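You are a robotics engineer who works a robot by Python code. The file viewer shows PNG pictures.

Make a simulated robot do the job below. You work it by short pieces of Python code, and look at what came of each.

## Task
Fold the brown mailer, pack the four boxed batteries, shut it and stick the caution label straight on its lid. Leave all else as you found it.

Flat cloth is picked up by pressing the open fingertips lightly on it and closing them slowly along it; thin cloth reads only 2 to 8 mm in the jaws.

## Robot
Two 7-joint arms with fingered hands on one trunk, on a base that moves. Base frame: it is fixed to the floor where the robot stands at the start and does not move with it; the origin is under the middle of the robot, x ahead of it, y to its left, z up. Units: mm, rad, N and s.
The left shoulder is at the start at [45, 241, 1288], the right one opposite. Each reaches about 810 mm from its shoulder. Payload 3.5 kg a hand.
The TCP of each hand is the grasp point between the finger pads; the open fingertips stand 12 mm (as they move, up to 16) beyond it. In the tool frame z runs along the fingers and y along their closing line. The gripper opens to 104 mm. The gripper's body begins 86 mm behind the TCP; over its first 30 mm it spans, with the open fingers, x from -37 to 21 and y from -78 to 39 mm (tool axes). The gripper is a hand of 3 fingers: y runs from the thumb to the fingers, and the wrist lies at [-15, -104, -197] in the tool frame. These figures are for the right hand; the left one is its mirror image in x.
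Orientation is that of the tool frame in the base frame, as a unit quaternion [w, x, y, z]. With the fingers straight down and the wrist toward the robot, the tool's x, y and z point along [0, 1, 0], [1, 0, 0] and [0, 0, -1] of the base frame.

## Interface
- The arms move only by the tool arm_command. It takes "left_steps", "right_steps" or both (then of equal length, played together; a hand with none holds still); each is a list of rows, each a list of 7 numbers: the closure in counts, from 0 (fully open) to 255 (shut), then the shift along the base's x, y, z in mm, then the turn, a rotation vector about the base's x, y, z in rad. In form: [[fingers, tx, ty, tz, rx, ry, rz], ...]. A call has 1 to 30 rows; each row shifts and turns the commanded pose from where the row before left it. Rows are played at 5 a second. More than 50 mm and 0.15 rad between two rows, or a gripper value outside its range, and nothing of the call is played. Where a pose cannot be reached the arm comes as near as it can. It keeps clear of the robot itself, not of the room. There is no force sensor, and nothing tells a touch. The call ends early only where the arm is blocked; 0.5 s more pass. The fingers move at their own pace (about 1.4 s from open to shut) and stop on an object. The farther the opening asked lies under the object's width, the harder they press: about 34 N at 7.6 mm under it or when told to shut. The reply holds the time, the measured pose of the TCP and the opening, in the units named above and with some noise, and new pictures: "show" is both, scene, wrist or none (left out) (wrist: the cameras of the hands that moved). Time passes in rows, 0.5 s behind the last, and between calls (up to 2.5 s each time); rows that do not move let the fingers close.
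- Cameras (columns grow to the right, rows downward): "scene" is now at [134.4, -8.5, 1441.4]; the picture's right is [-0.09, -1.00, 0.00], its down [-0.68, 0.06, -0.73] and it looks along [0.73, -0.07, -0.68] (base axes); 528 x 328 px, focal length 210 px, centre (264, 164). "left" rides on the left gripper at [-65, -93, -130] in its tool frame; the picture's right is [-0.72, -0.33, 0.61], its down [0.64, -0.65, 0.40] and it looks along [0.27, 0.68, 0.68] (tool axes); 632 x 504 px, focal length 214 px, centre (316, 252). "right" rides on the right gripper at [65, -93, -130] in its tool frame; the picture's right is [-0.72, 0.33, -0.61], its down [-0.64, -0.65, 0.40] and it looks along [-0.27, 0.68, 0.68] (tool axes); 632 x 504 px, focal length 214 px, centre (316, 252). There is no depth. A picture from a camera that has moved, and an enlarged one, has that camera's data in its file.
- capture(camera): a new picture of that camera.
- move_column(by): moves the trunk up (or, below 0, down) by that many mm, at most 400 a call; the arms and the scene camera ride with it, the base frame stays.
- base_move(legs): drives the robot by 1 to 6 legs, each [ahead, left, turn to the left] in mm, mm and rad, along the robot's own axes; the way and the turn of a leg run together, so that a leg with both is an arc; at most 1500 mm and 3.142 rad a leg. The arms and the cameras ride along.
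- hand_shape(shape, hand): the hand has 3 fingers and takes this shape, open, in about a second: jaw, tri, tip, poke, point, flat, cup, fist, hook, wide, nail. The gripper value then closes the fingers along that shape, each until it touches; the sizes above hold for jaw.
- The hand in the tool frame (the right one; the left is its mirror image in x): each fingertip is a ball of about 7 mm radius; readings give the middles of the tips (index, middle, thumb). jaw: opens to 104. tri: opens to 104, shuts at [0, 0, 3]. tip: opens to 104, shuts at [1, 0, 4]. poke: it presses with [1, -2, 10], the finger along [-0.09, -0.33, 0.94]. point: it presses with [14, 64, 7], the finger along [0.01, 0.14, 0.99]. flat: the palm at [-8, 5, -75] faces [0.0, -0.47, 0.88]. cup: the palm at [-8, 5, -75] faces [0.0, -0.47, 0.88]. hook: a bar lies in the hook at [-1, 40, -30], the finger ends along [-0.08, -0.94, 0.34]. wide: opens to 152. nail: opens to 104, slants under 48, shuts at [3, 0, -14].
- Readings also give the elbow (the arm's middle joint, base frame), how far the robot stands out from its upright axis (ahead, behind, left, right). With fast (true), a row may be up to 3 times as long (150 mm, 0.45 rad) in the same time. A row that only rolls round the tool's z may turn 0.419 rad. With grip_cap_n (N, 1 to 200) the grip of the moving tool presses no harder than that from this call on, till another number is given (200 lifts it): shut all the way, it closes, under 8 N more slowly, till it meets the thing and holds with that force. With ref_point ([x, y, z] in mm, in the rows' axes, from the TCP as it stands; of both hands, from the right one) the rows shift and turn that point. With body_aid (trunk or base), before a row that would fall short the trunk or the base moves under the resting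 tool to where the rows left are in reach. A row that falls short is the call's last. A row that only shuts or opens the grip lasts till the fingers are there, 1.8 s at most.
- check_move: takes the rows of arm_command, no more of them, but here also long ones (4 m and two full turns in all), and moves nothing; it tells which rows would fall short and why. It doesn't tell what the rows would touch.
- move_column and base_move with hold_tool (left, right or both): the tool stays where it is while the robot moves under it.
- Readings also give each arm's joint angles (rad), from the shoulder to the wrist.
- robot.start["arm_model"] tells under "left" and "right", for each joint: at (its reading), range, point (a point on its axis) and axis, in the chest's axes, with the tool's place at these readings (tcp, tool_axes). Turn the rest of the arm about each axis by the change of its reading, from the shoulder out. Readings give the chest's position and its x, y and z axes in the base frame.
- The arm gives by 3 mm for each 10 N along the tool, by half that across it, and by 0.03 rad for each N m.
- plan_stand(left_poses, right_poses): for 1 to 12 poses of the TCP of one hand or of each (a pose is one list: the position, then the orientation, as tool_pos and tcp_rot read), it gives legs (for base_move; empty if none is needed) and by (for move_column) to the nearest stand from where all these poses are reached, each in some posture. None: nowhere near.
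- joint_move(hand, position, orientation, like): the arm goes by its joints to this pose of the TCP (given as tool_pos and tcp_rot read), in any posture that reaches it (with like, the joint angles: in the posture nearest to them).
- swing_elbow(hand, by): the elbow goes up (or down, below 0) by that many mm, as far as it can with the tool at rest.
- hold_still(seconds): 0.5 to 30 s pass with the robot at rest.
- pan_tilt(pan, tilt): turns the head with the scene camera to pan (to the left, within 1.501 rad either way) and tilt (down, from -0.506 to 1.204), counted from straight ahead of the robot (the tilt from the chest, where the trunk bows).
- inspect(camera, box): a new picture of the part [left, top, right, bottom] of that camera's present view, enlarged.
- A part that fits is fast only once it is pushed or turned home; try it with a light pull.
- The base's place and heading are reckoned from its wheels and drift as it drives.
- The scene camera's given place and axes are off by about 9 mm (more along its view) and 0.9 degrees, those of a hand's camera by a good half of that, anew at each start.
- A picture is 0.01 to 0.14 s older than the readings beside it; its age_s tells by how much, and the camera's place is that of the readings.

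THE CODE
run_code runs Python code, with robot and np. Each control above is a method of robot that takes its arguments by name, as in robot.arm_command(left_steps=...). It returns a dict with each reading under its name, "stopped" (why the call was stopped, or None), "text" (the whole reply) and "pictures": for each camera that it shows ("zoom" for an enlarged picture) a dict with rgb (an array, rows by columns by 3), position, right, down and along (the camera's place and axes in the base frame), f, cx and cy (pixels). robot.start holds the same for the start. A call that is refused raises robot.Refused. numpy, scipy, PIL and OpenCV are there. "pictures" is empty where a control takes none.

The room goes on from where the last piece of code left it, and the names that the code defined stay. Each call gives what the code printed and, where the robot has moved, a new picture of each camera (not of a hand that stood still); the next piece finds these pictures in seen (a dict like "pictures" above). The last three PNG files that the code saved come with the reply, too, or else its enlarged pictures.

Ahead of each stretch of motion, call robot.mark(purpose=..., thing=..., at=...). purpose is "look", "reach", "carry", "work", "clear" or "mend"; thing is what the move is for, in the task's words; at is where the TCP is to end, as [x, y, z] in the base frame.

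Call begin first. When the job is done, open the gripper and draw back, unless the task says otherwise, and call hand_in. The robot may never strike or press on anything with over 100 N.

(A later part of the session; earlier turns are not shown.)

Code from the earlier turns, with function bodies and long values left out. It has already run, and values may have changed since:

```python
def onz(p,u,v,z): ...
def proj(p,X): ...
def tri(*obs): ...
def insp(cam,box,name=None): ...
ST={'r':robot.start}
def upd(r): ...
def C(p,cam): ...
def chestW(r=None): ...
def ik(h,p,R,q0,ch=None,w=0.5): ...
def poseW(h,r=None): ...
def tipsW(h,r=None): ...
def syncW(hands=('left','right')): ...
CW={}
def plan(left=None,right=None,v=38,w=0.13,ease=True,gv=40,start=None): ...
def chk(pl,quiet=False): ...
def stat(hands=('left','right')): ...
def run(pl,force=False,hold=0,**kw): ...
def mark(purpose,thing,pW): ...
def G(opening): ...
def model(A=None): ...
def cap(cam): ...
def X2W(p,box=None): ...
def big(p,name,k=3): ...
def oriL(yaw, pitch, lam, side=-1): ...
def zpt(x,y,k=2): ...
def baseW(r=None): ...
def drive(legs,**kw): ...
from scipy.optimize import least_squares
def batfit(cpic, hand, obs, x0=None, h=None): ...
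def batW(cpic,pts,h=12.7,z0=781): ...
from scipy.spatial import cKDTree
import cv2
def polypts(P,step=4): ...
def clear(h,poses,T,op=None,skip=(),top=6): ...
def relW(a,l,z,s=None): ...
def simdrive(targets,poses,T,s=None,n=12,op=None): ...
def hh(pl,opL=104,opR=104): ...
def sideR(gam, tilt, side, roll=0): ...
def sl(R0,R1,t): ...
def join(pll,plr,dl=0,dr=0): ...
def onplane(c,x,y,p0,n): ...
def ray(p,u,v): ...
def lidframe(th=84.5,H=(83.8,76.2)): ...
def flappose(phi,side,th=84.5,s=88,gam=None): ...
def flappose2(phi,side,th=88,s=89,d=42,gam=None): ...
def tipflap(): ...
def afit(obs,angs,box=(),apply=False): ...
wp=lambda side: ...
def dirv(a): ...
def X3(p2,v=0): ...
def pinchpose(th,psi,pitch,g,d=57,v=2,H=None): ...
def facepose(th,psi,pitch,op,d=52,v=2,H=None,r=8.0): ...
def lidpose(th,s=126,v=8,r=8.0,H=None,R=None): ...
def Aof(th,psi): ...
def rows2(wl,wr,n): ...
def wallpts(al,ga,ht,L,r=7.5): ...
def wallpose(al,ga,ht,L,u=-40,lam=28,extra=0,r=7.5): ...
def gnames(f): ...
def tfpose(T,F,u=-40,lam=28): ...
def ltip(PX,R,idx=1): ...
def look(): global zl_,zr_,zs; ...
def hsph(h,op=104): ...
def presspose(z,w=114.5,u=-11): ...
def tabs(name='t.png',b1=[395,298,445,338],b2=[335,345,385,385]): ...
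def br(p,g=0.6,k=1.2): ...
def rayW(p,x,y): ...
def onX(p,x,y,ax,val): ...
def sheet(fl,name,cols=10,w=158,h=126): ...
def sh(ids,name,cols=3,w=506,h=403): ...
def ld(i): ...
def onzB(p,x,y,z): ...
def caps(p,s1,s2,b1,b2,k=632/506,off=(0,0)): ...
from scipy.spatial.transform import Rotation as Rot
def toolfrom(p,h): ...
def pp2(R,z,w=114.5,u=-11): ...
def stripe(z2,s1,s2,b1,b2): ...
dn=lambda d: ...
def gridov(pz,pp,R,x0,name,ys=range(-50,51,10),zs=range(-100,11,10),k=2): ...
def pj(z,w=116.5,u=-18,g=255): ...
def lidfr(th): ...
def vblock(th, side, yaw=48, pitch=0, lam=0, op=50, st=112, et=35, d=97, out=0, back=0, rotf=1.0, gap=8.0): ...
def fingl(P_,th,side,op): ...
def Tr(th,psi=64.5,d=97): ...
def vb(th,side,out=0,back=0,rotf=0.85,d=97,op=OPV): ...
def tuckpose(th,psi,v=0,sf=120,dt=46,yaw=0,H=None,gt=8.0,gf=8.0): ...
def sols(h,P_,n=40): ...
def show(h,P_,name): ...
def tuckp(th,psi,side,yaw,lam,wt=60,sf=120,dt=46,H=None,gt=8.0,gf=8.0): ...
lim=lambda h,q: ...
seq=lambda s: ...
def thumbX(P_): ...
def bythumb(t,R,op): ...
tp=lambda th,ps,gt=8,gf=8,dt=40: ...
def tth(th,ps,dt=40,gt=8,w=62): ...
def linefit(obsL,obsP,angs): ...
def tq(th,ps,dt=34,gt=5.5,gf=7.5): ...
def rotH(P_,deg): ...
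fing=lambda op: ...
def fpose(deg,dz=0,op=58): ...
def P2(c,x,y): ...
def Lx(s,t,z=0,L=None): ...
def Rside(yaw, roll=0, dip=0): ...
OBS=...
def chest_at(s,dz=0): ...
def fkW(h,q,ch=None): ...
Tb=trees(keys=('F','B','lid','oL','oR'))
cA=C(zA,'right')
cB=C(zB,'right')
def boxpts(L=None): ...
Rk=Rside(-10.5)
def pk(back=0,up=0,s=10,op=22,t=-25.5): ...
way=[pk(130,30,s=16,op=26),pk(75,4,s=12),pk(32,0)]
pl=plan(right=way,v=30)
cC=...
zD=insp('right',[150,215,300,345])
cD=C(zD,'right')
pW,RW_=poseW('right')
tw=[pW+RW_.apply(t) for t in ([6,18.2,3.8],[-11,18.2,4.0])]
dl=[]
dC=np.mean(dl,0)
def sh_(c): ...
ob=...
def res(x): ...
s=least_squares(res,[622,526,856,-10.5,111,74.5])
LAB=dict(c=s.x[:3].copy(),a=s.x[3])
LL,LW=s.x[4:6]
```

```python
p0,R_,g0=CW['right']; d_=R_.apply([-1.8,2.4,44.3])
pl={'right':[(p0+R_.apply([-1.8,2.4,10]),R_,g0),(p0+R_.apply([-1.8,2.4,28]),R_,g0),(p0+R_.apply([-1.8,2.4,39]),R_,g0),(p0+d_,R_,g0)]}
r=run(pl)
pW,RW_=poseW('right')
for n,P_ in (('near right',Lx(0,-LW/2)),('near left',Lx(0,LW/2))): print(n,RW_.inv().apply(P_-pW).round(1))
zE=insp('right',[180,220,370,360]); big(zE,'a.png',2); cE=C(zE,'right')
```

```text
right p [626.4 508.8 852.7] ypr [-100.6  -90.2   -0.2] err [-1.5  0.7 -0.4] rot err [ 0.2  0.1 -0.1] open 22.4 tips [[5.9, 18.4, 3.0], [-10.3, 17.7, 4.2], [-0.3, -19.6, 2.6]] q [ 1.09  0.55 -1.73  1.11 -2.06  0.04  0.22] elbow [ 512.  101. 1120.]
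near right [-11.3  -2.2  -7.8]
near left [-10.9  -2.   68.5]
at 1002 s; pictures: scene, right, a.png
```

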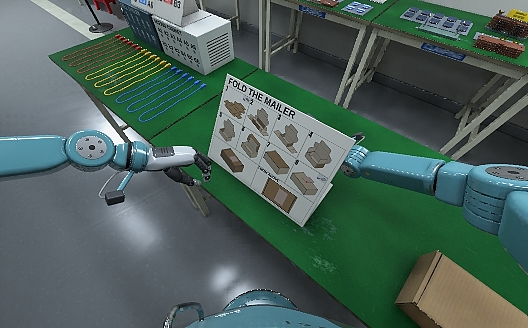

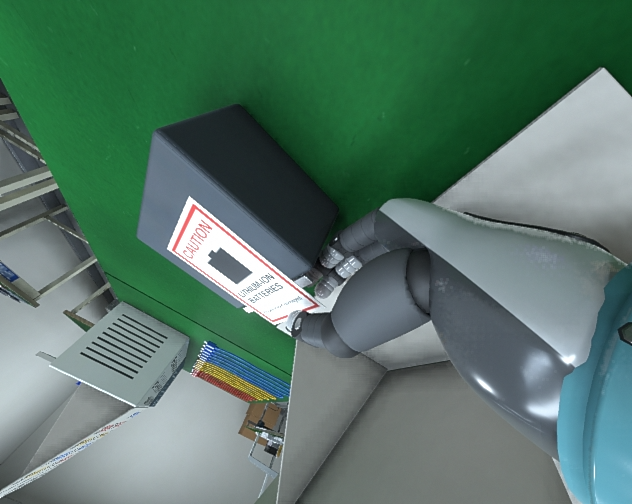

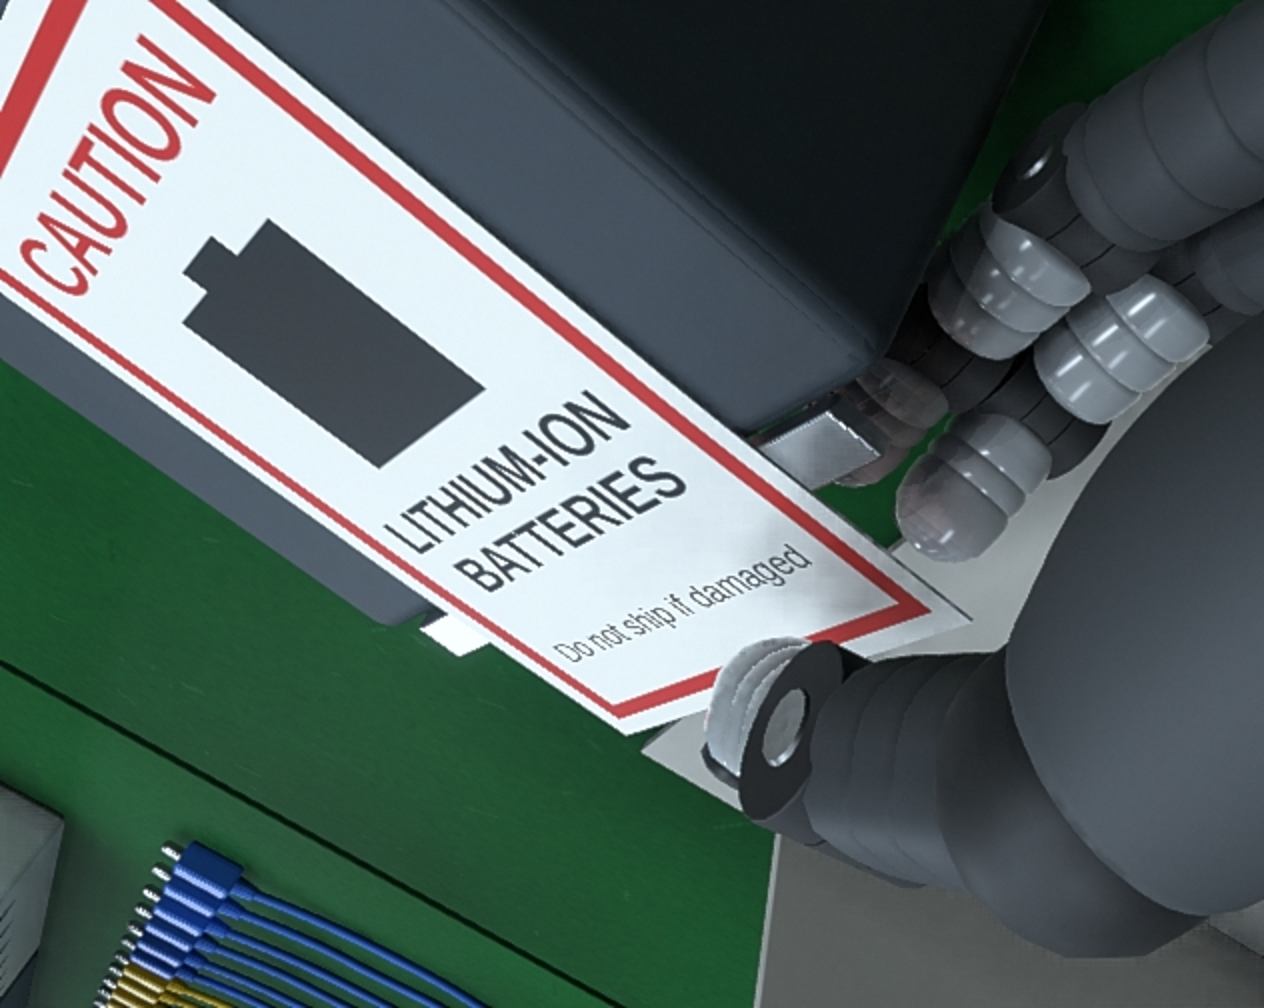

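```python
p0,R_,g0=CW['right']; p1=p0+[0,0,1.2]
r=run({'right':[(p1,R_,225),(p1,R_,245),(p1,R_,255),(p1,R_,255),(p1,R_,255)]},grip_cap_n=14)
zE=insp('right',[130,180,370,360]); big(zE,'a.png',2); cE=C(zE,'right')
zF=insp('right',[265,255,345,335]); big(zF,'b.png',2)
```

```text
right p [627.3 507.2 853.5] ypr [-100.4  -90.2   -0.2] err [-0.5 -0.9 -0.8] rot err [0.2 0.1 0.1] open 4.6 tips [[6.4, 5.4, 3.1], [-11.7, 5.6, 1.9], [0.1, -6.1, 1.3]] q [ 1.09  0.55 -1.73  1.11 -2.06  0.04  0.22] elbow [ 511.   99. 1120.]
at 1004 s; pictures: scene, right, a.png, b.png
```

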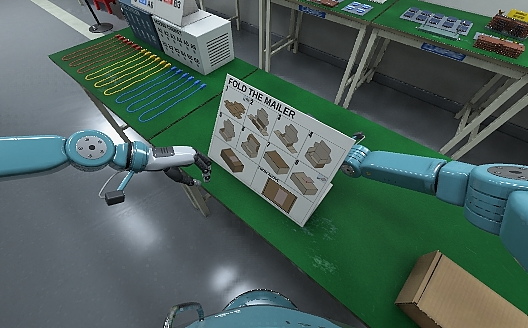

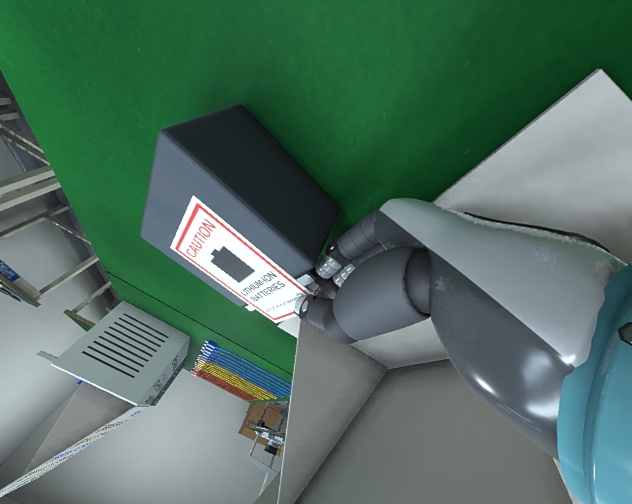

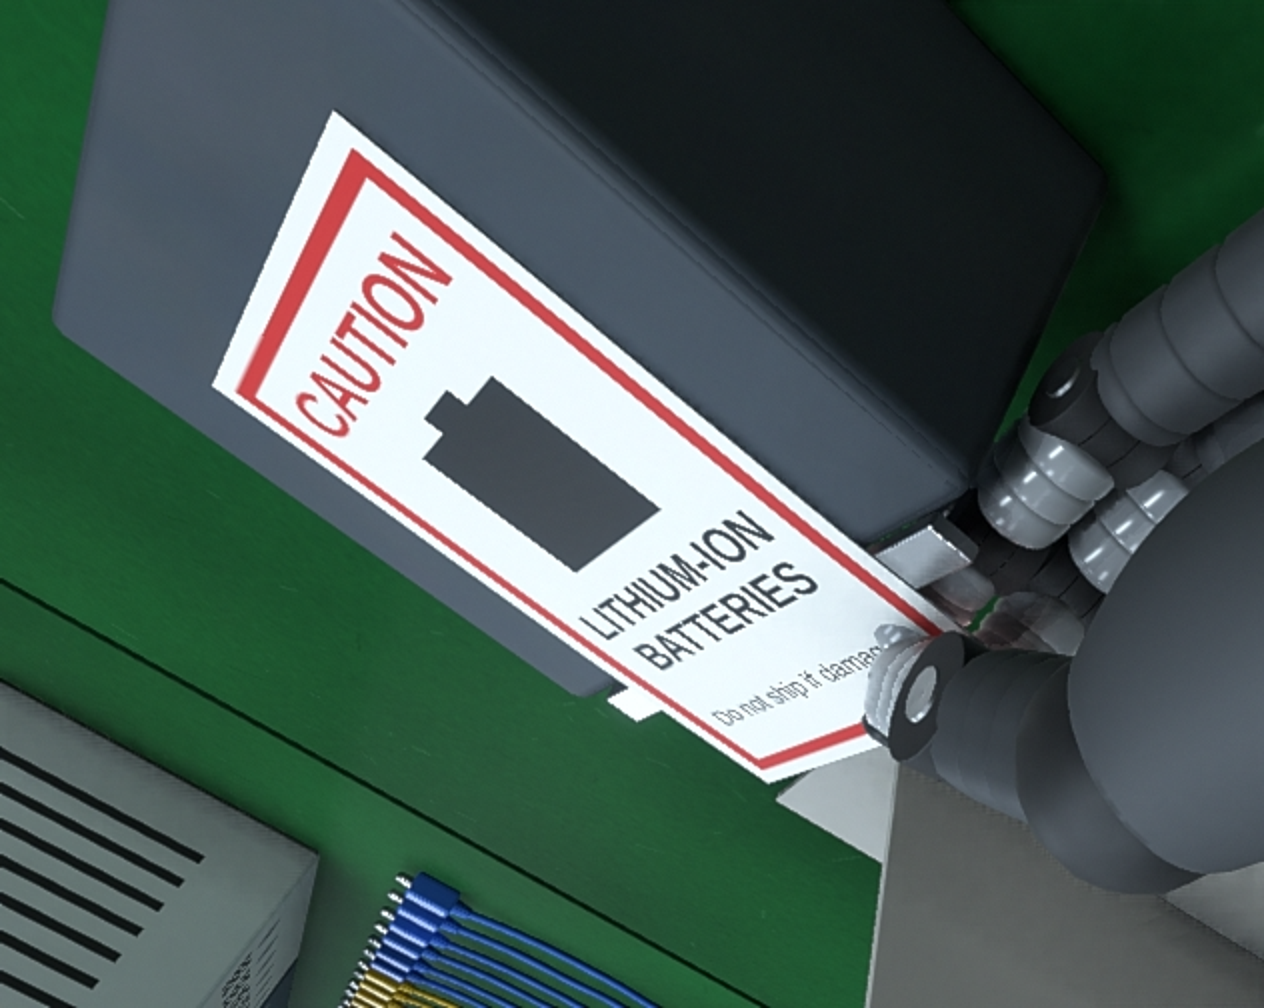

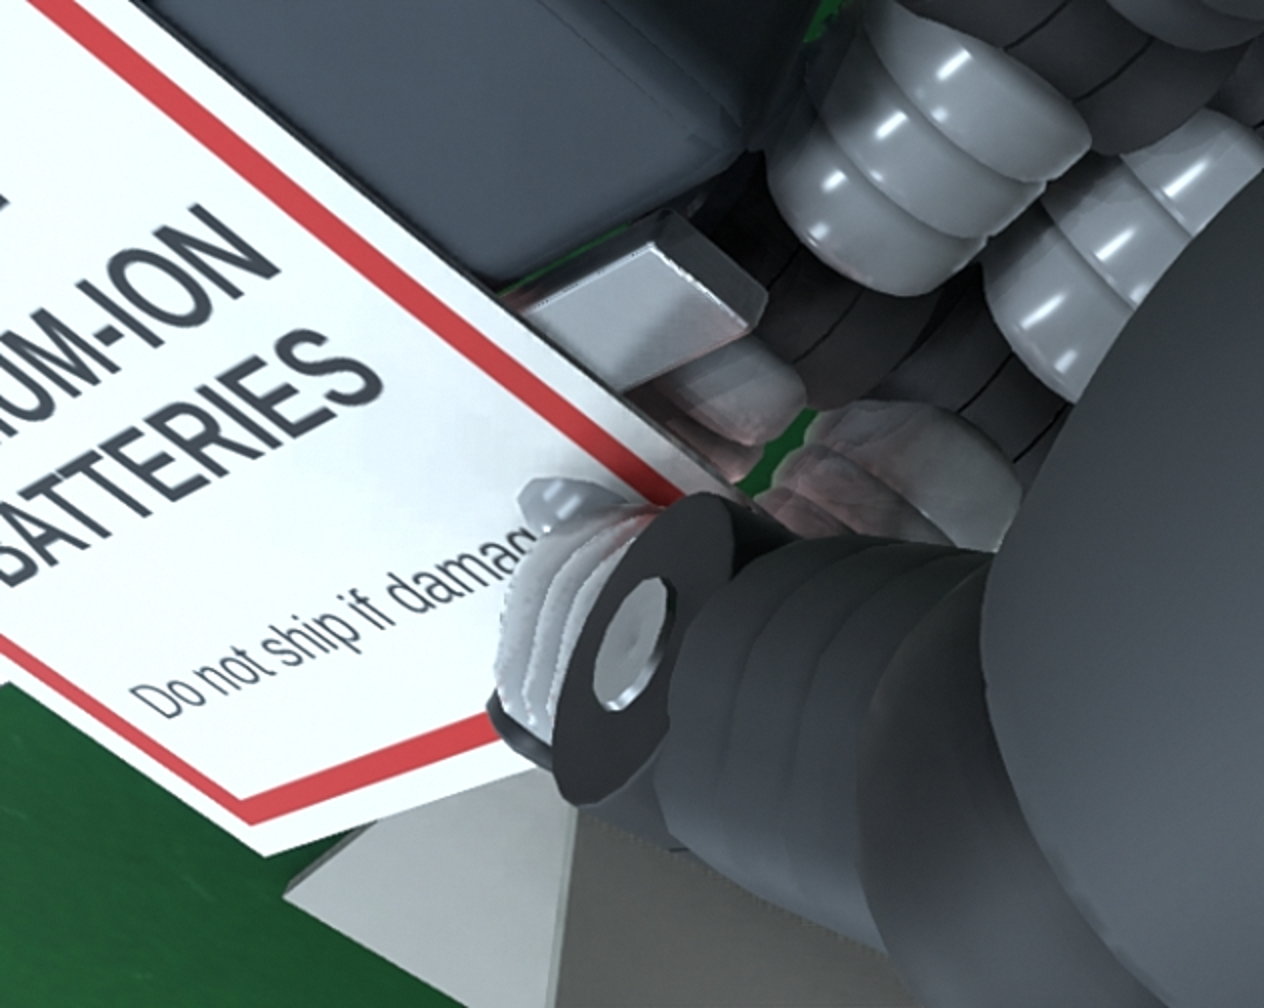

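```python
p0,R_,g0=CW['right']; ex=R_.apply([1,0,0]); ez=np.array([0,0,1.])
mark('work','caution label: peel it off the dispenser',p0-8*ex+18*ez)
r=run({'right':[(p0-a*ex+b*ez,R_,255) for a,b in ((2,1),(4.5,3.5),(6.5,7.5),(8,12.5),(8,18))]},hold=1)
zE=insp('right',[130,170,370,360]); big(zE,'a.png',2); cE=C(zE,'right')
```

```text
right p [620.1 508.7 871.4] ypr [-100.6  -90.2   -0.1] err [ 0.1 -0.9 -0.9] rot err [ 0.2  0.  -0.1] open 2.9 tips [[6.4, 5.4, 3.1], [-10.1, 5.1, 2.9], [0.1, -6.1, 1.3]] q [ 1.03  0.59 -1.58  1.22 -2.23  0.16  0.3 ] elbow [ 515.   83. 1118.]
at 1005 s; pictures: scene, right, a.png
```

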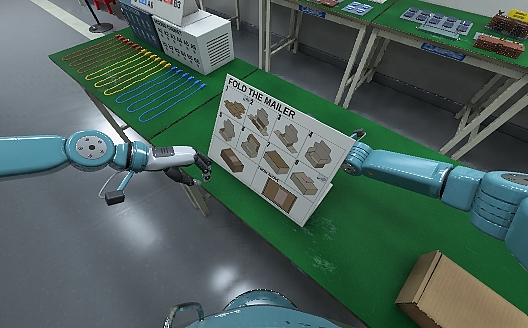

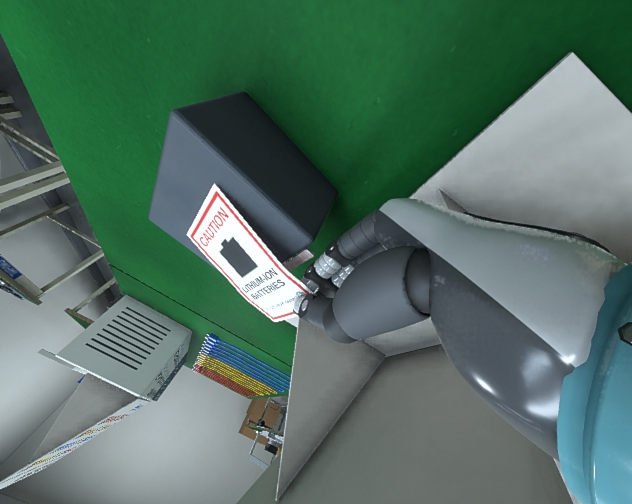

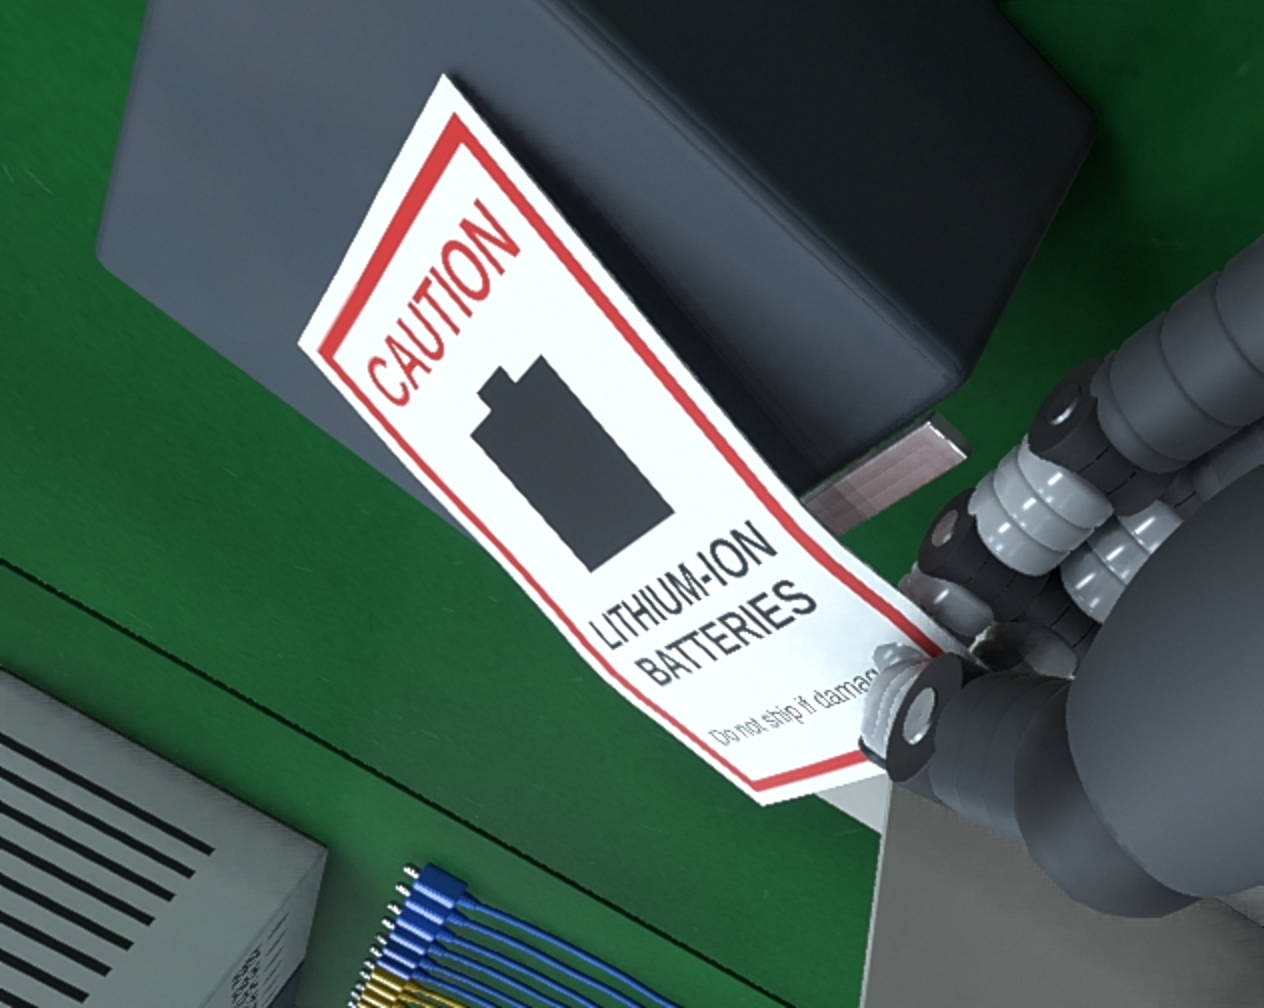

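```python
p0,R_,g0=CW['right']; ezt=R_.apply([0,0,1])
way=[(p0-b*ezt+a*ex+c*ez,R_,255) for b,a,c in ((22,4,6),(55,8,28),(110,14,66),(190,22,100))]
pl=plan(right=way,v=26)
print(len(pl['right']),clear('right',[CW['right']],OBS,op=0,top=2),clear('right',pl['right'],OBS,op=0,top=5),way[-1][0].round(0))
if chk(pl):
    mark('carry','caution label',X2W([-45,-48,110]))
    r=run(pl)
    zE=insp('right',[130,110,370,360]); big(zE,'a.png',2); cE=C(zE,'right')
    zS=insp('scene',[320,120,420,200]); big(zS,'b.png',2)
```

```text
10 [(2.2, 0, ('wrist', 'board')), (8.9, 0, ('palm', 'strut'))] [(5.8, 0, ('wrist', 'board')), (8.0, 0, ('f1', 'plate')), (12.2, 0, ('palm', 'strut')), (12.7, 0, ('f1', 'disp')), (14.0, 0, ('tipI', 'plate'))] [607. 319. 972.]
check: every row is in reach
right fingertips at the last pose, as now bent (base frame): [[694.0, -122.0, 967.0], [678.0, -123.0, 967.0], [689.0, -125.0, 978.0]]
right p [607.2 318.  971.6] ypr [-100.6  -90.2   -0.2] err [ 0.2 -0.7 -0.7] rot err [ 0.2  0.1 -0.1] open 3.9 tips [[5.1, 4.7, 2.9], [-11.1, 5.2, 1.7], [0.1, -6.1, 1.3]] q [ 0.99  1.33 -1.51  1.97 -2.22  0.19  0.28] elbow [ 499. -113. 1208.]
at 1008 s; pictures: scene, right, a.png, b.png
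```

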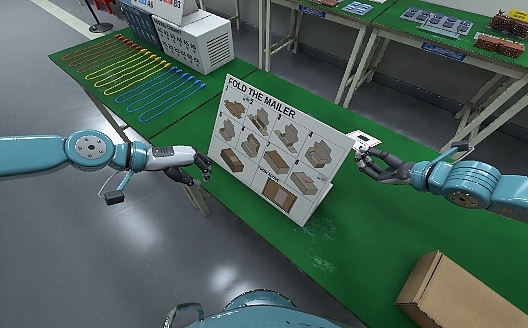

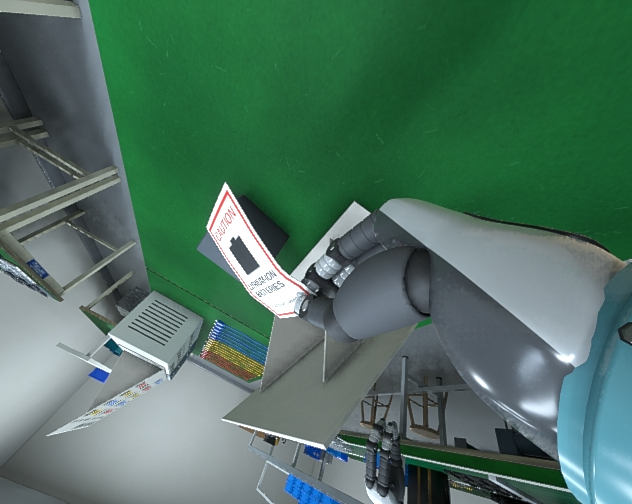

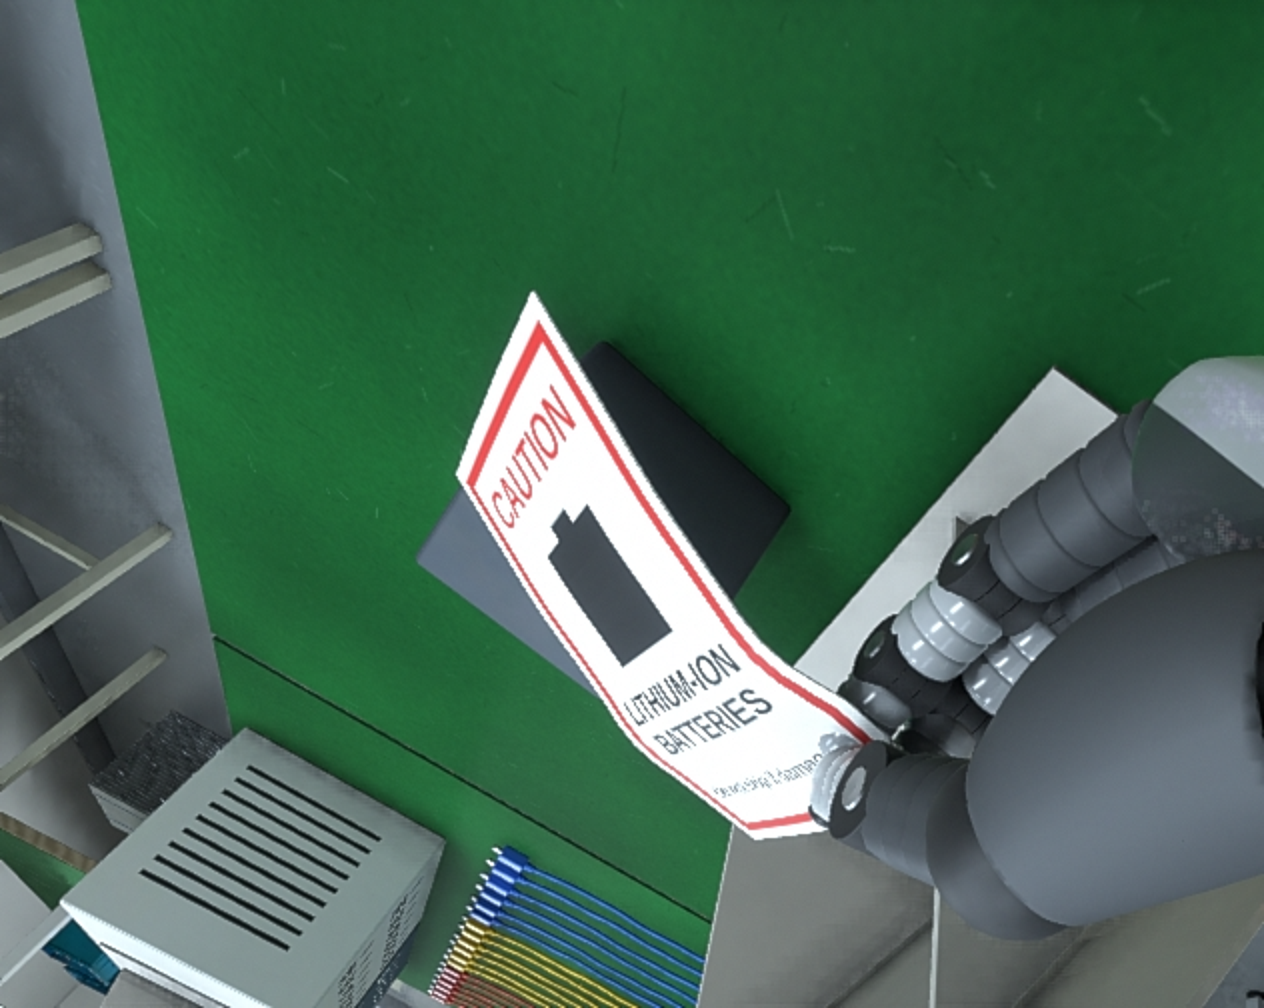

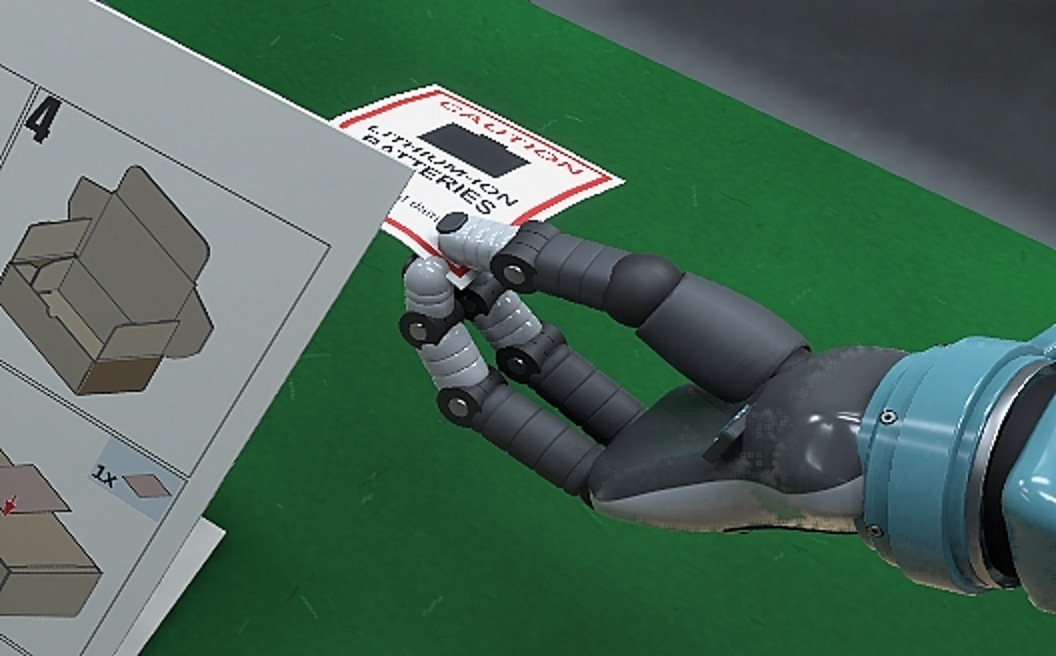

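```python
LL,LW=114.3,76.2
def labpts(x,l1):
    # tool frame; x = near-right corner (3), rotvec (3), beta
    Rl=Rot.from_rotvec(np.radians(x[3:6])); e1=Rl.apply([1,0,0]); e2=Rl.apply([0,0,1]); dn_=Rl.apply([0,1,0]); b=np.radians(x[6]); e3=e1*np.cos(b)+dn_*np.sin(b)
    NR=x[:3]; HR=NR+l1*e1; FR=HR+(LL-l1)*e3
    return dict(NR=NR,NL=NR+LW*e2,HR=HR,HL=HR+LW*e2,FR=FR,FL=FR+LW*e2)
def toolcam(c,bias=None):
    # right camera in the tool frame, corrected by the fingertips
    return c
def labfit(obs,x0=None,l1=None,verbose=True):
    pW,RW_=poseW('right'); x0=np.array([-11,-1,-8,0,0,0,25,30.] if x0 is None else x0,float)
    def res(x):
        Q=labpts(x,x[7] if l1 is None else l1); r=[]
        for c,xy,k,w in obs:
            o,d=ray(c,*zpt(*xy))
            if isinstance(k,str): v=pW+RW_.apply(Q[k])-o; r+=list(w*(v-d*(v@d)))
            else:
                P1,P2_=pW+RW_.apply(Q[k[0]]),pW+RW_.apply(Q[k[1]]); n=np.cross(P2_-P1,d); r.append(w*n@(P1-o)/np.linalg.norm(n))
        n=Rot.from_rotvec(np.radians(x[3:6])).apply([0,1,0]); r.append(1.0*n@(np.array([3,-0.6,2.5])-x[:3])); r.append(0.01*(x[7]-30))
        return r
    s=least_squares(res,x0); Q=labpts(s.x,s.x[7] if l1 is None else l1)
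    if verbose: print('x',s.x.round(1),'rms',np.sqrt(np.mean(s.fun**2)).round(2)); print({k:v.round(1) for k,v in Q.items()})
    return s.x,Q
dCt=Rk.inv().apply(dC)
def RC(p):
    c=C(p,'right'); c['position']=c['position']+poseW('right')[1].apply(dCt); return c
cE=RC(zE); cSs=C(zS,'scene')
xl,Q=labfit([(cE,(534,291),'FR',1),(cE,(456,475),'FL',1),(cE,(755,840),'NL',1),(cE,(630,742),'HL',0.7),(cE,(762,640),'HR',0.7),(cE,(850,712),('NR','HR'),1),(cE,(820,831),('NR','NL'),1),(cE,(680,500),('HR','FR'),1)])
pW,RW_=poseW('right'); print({k:(np.array(proj(cSs,pW+RW_.apply(v)))*2).round(0) for k,v in Q.items()})
S2=(0.,-90.,np.radians(4))
legs=simdrive([S2],{'right':poseW('right'),'left':poseW('left')},{**Tb,**OBS},op=8); print(legs)
s0=baseW(); c0,A0=chestW(); ch=chest_at(S2)
for roll in (0,10,20):
    Rq=Rside(-5.5,roll); q,e,pts=ik('right',X2W([-45,-48,115]),Rq,np.array(ST['r']['right_joint angles']),ch=ch); print(roll,q.round(2),round(e,1),pts[3].round(0),Rq.apply([1,0,0]).round(2))
```

```text
x [-12.1  -3.   -9.8  -6.4  -1.6   4.1  16.6  41.4] rms 0.56
{'NR': array([-12.1,  -3. ,  -9.8]), 'NL': array([-14.5,   5.4,  65.8]), 'HR': array([29.2, -0. , -8.9]), 'HL': array([26.8,  8.4, 66.8]), 'FR': array([97.4, 25.7, -9.6]), 'FL': array([95. , 34.1, 66.1])}
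{'NR': array([469., 302.]), 'NL': array([271., 182.]), 'HR': array([538., 244.]), 'HL': array([341., 131.]), 'FR': array([620., 198.]), 'FL': array([433.,  96.])}
right [(66.7, 8, ('palm', 'oR')), (68.0, 8, ('palm', 'B')), (68.2, 8, ('knuckle', 'B')), (68.9, 8, ('palm', 'lid'))] end [ 509. -326.  972.]
left [(79.3, 7, ('tipM', 'board')), (81.6, 7, ('f1', 'board')), (89.2, 12, ('tipI', 'oL')), (89.8, 12, ('tipM', 'oL'))] end [402.  86. 954.]
base u max 61.355052733498354 leg dist 349.8391009737228
[[-167.948116049849, -255.9528162503642, -0.6361868299202269]]
0 [ 0.77  0.85 -1.33  1.77 -1.45  0.52 -0.99] 0.0 [ 225. -527. 1105.] [ 1.  -0.1  0. ]
10 [ 0.73  0.82 -1.24  1.7  -1.33  0.68 -0.98] 0.0 [ 225. -519. 1097.] [ 0.98 -0.09 -0.17]
20 [ 0.72  0.77 -1.18  1.62 -1.23  0.83 -0.94] 0.0 [ 229. -510. 1090.] [ 0.94 -0.09 -0.34]
at 1008 s; pictures: none, as the robot has not moved
```

```python
import inspect as _i
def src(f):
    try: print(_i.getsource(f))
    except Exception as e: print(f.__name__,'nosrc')
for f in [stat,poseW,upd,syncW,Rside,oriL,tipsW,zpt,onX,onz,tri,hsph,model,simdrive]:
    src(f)
p=cap('scene'); big(p,'s.png',2)
p2=cap('right'); big(p2,'r.png',2)
p3=cap('left'); big(p3,'l.png',2)
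```

```text
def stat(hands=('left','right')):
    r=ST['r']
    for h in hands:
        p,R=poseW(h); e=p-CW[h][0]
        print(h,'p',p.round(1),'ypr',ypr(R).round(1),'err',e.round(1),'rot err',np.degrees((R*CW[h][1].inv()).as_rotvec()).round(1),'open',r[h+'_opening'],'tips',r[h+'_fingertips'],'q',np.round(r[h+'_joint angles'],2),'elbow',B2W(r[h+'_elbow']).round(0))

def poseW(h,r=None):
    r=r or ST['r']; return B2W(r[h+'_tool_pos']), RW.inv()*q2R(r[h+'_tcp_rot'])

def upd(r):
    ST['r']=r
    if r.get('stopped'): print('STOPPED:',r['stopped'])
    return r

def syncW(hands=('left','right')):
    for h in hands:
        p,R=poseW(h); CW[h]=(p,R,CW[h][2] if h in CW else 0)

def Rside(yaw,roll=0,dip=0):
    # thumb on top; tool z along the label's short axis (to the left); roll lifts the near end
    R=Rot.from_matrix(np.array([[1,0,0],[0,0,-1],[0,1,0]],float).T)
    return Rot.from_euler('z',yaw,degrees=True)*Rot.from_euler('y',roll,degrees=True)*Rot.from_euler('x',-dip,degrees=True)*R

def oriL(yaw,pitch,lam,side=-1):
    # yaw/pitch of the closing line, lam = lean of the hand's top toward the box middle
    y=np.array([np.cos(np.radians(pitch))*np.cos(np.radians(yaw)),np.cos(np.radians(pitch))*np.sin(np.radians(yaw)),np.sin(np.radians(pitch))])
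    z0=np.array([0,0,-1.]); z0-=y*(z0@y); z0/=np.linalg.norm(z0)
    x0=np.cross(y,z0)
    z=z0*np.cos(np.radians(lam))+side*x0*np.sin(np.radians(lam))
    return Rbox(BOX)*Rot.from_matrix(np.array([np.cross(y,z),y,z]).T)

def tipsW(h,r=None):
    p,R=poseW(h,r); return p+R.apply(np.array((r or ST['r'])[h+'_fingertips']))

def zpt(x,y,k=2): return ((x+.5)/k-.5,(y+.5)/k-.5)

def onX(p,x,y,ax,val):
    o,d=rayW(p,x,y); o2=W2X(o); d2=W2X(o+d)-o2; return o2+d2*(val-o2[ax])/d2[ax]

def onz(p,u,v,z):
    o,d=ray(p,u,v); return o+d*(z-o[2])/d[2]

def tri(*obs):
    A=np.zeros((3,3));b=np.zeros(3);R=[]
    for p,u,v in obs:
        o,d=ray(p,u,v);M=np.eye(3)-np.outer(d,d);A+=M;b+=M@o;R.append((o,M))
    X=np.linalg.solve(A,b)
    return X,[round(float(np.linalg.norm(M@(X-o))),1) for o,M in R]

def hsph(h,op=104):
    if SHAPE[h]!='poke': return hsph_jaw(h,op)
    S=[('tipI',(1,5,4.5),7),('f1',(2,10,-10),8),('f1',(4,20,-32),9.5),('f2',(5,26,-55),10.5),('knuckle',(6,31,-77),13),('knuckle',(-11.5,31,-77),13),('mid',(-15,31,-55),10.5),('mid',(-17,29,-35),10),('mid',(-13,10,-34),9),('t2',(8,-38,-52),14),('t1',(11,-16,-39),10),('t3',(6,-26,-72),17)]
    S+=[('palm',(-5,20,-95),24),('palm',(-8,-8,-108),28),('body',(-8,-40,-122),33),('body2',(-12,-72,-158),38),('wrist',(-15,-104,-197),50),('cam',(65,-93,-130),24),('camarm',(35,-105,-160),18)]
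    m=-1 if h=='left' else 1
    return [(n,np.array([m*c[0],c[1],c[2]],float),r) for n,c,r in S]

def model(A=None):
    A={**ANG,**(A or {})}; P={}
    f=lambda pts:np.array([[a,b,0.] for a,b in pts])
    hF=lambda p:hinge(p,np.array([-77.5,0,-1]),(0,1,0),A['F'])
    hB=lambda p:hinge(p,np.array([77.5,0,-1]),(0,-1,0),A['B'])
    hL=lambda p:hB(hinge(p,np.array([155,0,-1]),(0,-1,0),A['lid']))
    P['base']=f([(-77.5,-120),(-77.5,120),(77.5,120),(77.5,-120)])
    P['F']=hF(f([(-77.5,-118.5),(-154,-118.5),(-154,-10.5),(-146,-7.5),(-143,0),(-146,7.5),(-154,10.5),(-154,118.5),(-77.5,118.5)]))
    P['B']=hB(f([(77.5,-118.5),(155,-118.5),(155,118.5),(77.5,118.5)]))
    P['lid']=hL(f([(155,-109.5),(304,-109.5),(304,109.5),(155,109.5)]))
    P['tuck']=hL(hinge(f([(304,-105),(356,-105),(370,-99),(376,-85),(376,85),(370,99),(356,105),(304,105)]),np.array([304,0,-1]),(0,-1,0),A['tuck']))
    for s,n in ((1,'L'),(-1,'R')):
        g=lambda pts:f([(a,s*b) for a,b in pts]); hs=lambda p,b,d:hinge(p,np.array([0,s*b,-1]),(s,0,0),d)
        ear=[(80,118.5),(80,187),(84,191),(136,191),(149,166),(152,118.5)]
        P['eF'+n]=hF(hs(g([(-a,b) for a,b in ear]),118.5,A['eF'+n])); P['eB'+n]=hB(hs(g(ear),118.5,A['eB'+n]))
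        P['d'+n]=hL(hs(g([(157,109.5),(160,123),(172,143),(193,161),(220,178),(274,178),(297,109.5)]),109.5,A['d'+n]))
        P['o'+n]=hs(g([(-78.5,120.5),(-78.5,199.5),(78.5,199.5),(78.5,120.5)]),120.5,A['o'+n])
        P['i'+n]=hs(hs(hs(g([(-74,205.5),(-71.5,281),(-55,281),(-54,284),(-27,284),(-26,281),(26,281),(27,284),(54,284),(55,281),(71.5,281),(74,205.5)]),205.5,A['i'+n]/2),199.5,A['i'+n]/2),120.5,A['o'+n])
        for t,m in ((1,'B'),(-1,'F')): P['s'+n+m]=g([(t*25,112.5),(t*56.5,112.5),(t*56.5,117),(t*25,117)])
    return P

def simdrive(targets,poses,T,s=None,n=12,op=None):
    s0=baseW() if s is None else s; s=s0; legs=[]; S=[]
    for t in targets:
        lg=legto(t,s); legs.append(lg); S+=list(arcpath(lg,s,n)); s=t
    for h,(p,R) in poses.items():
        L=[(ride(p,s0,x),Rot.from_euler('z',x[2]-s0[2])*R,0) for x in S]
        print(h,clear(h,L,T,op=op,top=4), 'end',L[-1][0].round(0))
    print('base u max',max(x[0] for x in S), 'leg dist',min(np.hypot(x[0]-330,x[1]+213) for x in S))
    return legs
at 1008 s; pictures: s.png, r.png, l.png
```

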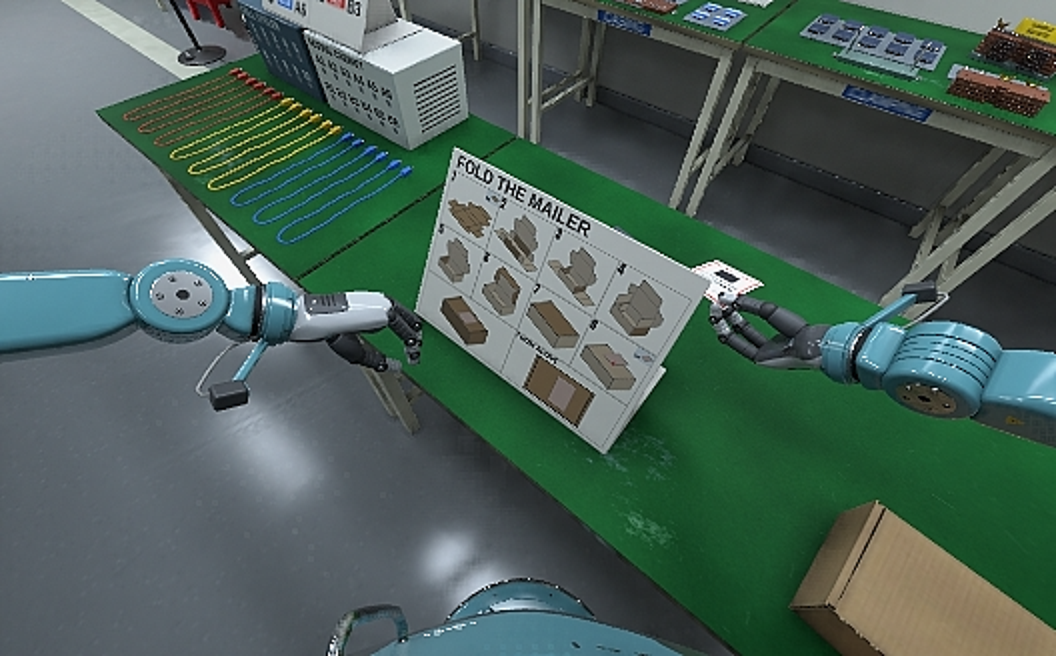

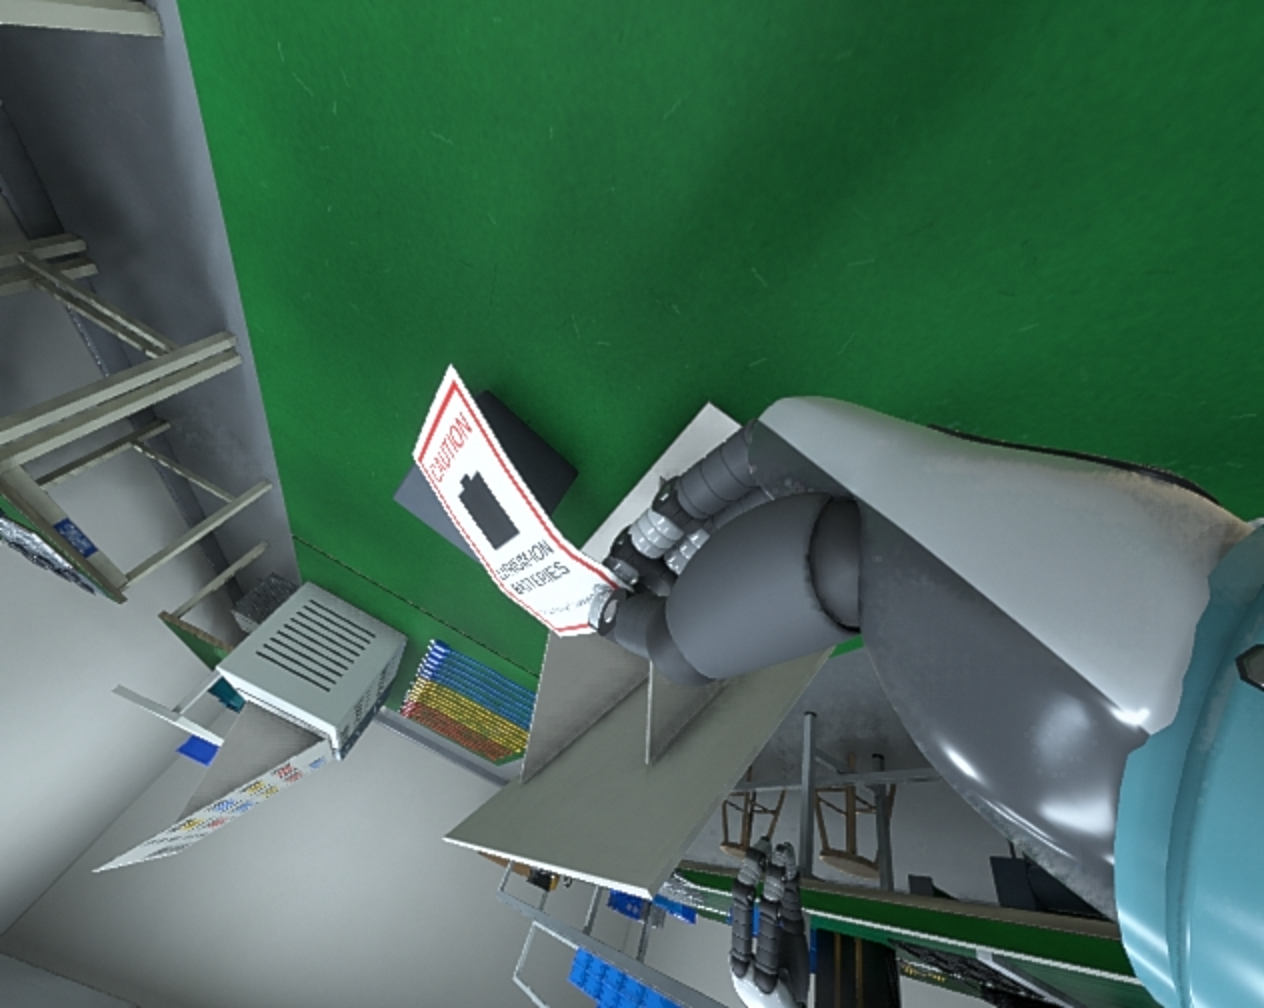

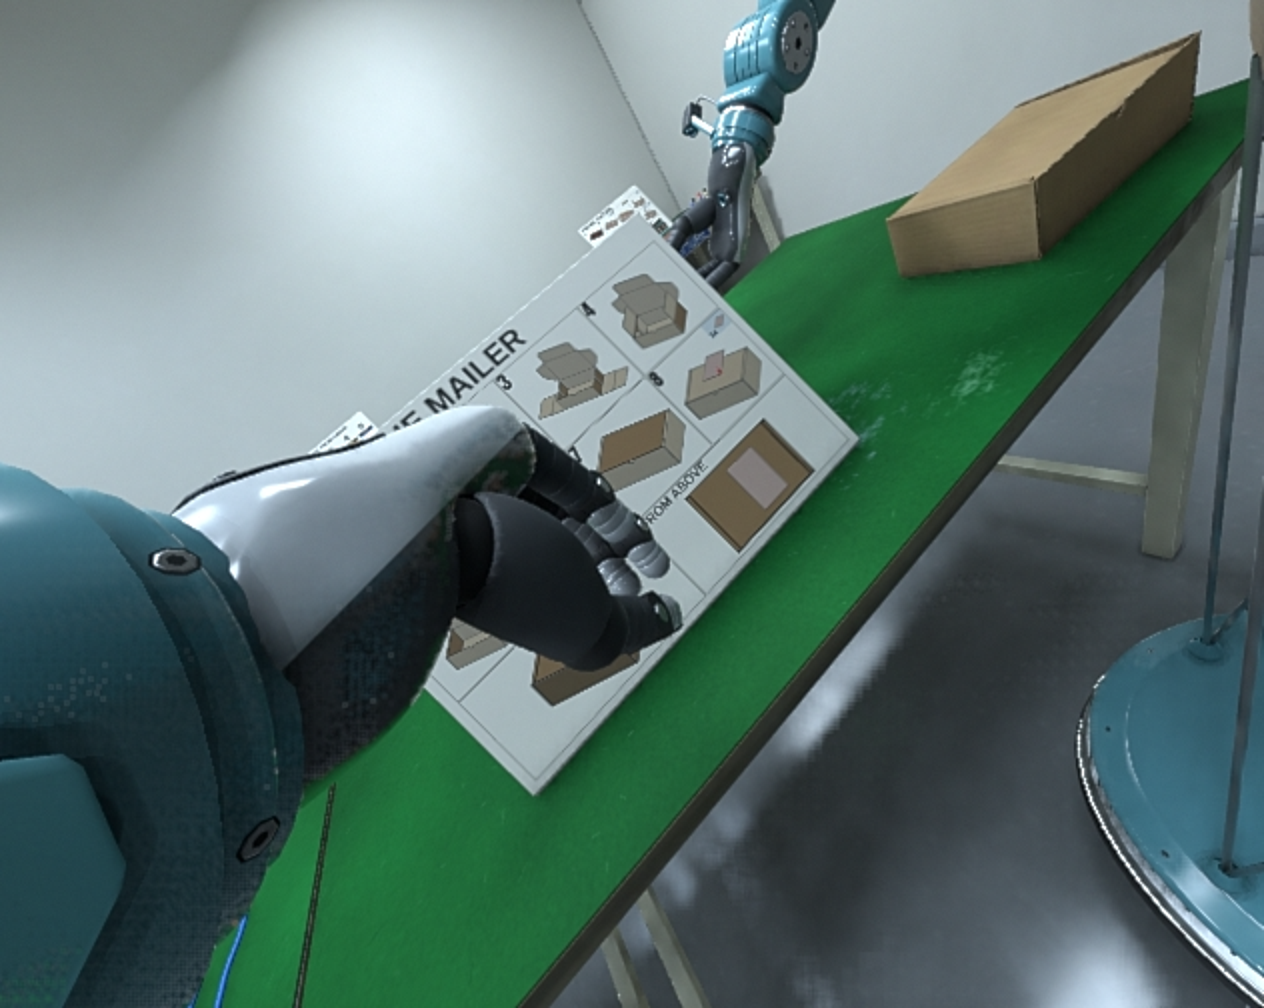

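```python
z1=insp('scene',[245,165,315,225],'z1.png')
z2=insp('left',[330,195,420,285],'z2.png')
print(z1['rgb'].shape,z2['rgb'].shape)
```

```text
(328, 528, 3) (504, 632, 3)
at 1008 s; pictures: z1.png, z2.png
```

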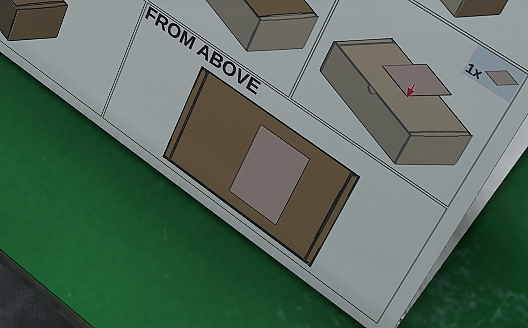

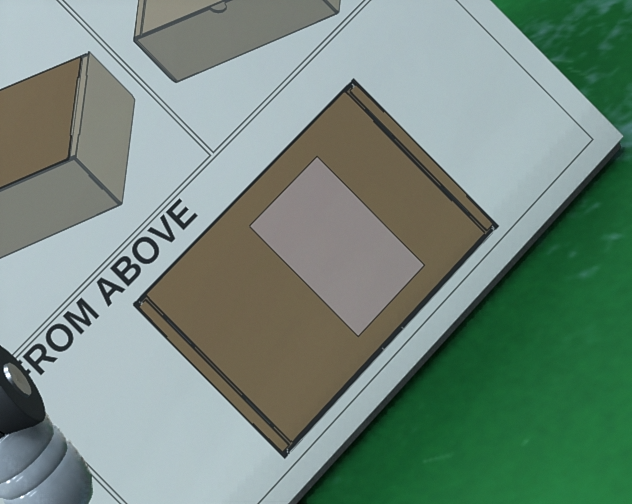

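```python
Hm=cv2.getPerspectiveTransform(np.float32([(135,304),(353,79),(497,226),(285,457)]),np.float32([(78.5,123),(78.5,-123),(-78.5,-123),(-78.5,123)]))
Lc=cv2.perspectiveTransform(np.float32([[(250,226),(318,156),(424,266),(359,336)]]),Hm)[0]; print(Lc.round(1),Lc.mean(0))
print(baseW()); 
T_all={**OBS,**Tb}
lg=simdrive([(0,-90,np.radians(4))],{h:poseW(h) for h in ('left','right')},T_all,op=10); print(lg)
```

```text
[[ 57.4  18. ]
 [ 57.  -59.1]
 [-58.3 -58.1]
 [-58.1  17.4]] [ -0.497 -20.462]
(np.float64(57.671390704265995), np.float64(205.42147086961452), 0.7060000000000001)
left [(79.1, 7, ('tipM', 'board')), (81.4, 7, ('f1', 'board')), (89.3, 12, ('tipI', 'oL')), (89.8, 12, ('tipM', 'oL'))] end [402.  86. 954.]
right [(66.7, 8, ('palm', 'oR')), (68.0, 8, ('palm', 'B')), (68.2, 8, ('knuckle', 'B')), (68.9, 8, ('palm', 'lid'))] end [ 509. -326.  972.]
base u max 61.355052733498354 leg dist 349.8391009737228
[[-167.948116049849, -255.9528162503642, -0.6361868299202269]]
at 1008 s; pictures: none, as the robot has not moved
```

```python
mark('carry','caution label',np.array([509,-326,972.]))
r=drive(lg)
print(r['text'][:600])
p=cap('scene'); big(p,'s.png',2)
```

```text
base [ -0. -91.] 3.8
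left p [404.3  84.2 951.8] ypr [-59.3  16.5  -9.7] err [ 2.3  0.4 -1.7] rot err [-0.1  0.  -0.1] open 8.4 tips [[-5.4, 11.2, 4.1], [11.4, 10.6, 3.8], [-0.4, -11.8, 2.8]] q [ 1.55  1.06 -2.01  1.94  2.22 -0.28 -0.84] elbow [ 184.  413. 1238.]
right p [ 509.4 -328.   972.4] ypr [-137.3  -90.2   -0.1] err [ 1.1 -0.7  0.1] rot err [ 0.3 -0.1 -0.2] open 3.9 tips [[5.1, 4.7, 2.9], [-11.1, 5.2, 1.7], [-0.8, -5.4, 0.8]] q [ 0.99  1.33 -1.51  1.97 -2.22  0.19  0.28] elbow [ 164. -607. 1210.]
time_s: 1010.3
left_tool_pos: [542.1, -399.5, 951.8]
left_tcp_rot: [0.164, 0.911, 0.377, -0.025]
left_opening: 8.4
left_shape: jaw
left_fingertips: [[-5.4, 11.2, 4.1], [11.4, 10.6, 3.8], [-0.4, -11.8, 2.8]]
left_joint angles: [1.546, 1.061, -2.011, 1.941, 2.217, -0.279, -0.841]
left_elbow: [254.3, -128.3, 1238.1]
right_tool_pos: [736.1, -778.1, 972.4]
right_tcp_rot: [0.677, -0.674, 0.21, -0.209]
right_opening: 3.9
right_shape: jaw
right_fingertips: [[5.1, 4.7, 2.9], [-11.1, 5.2, 1.7], [-0.8, -5.4, 0.8]]
right_joint angles: [0.99, 1.326, -1.511, 1.974, -2.222, 0.187, 0.283]
right_elbow: [461.6,
at 1010 s; pictures: scene, right, left, s.png
```

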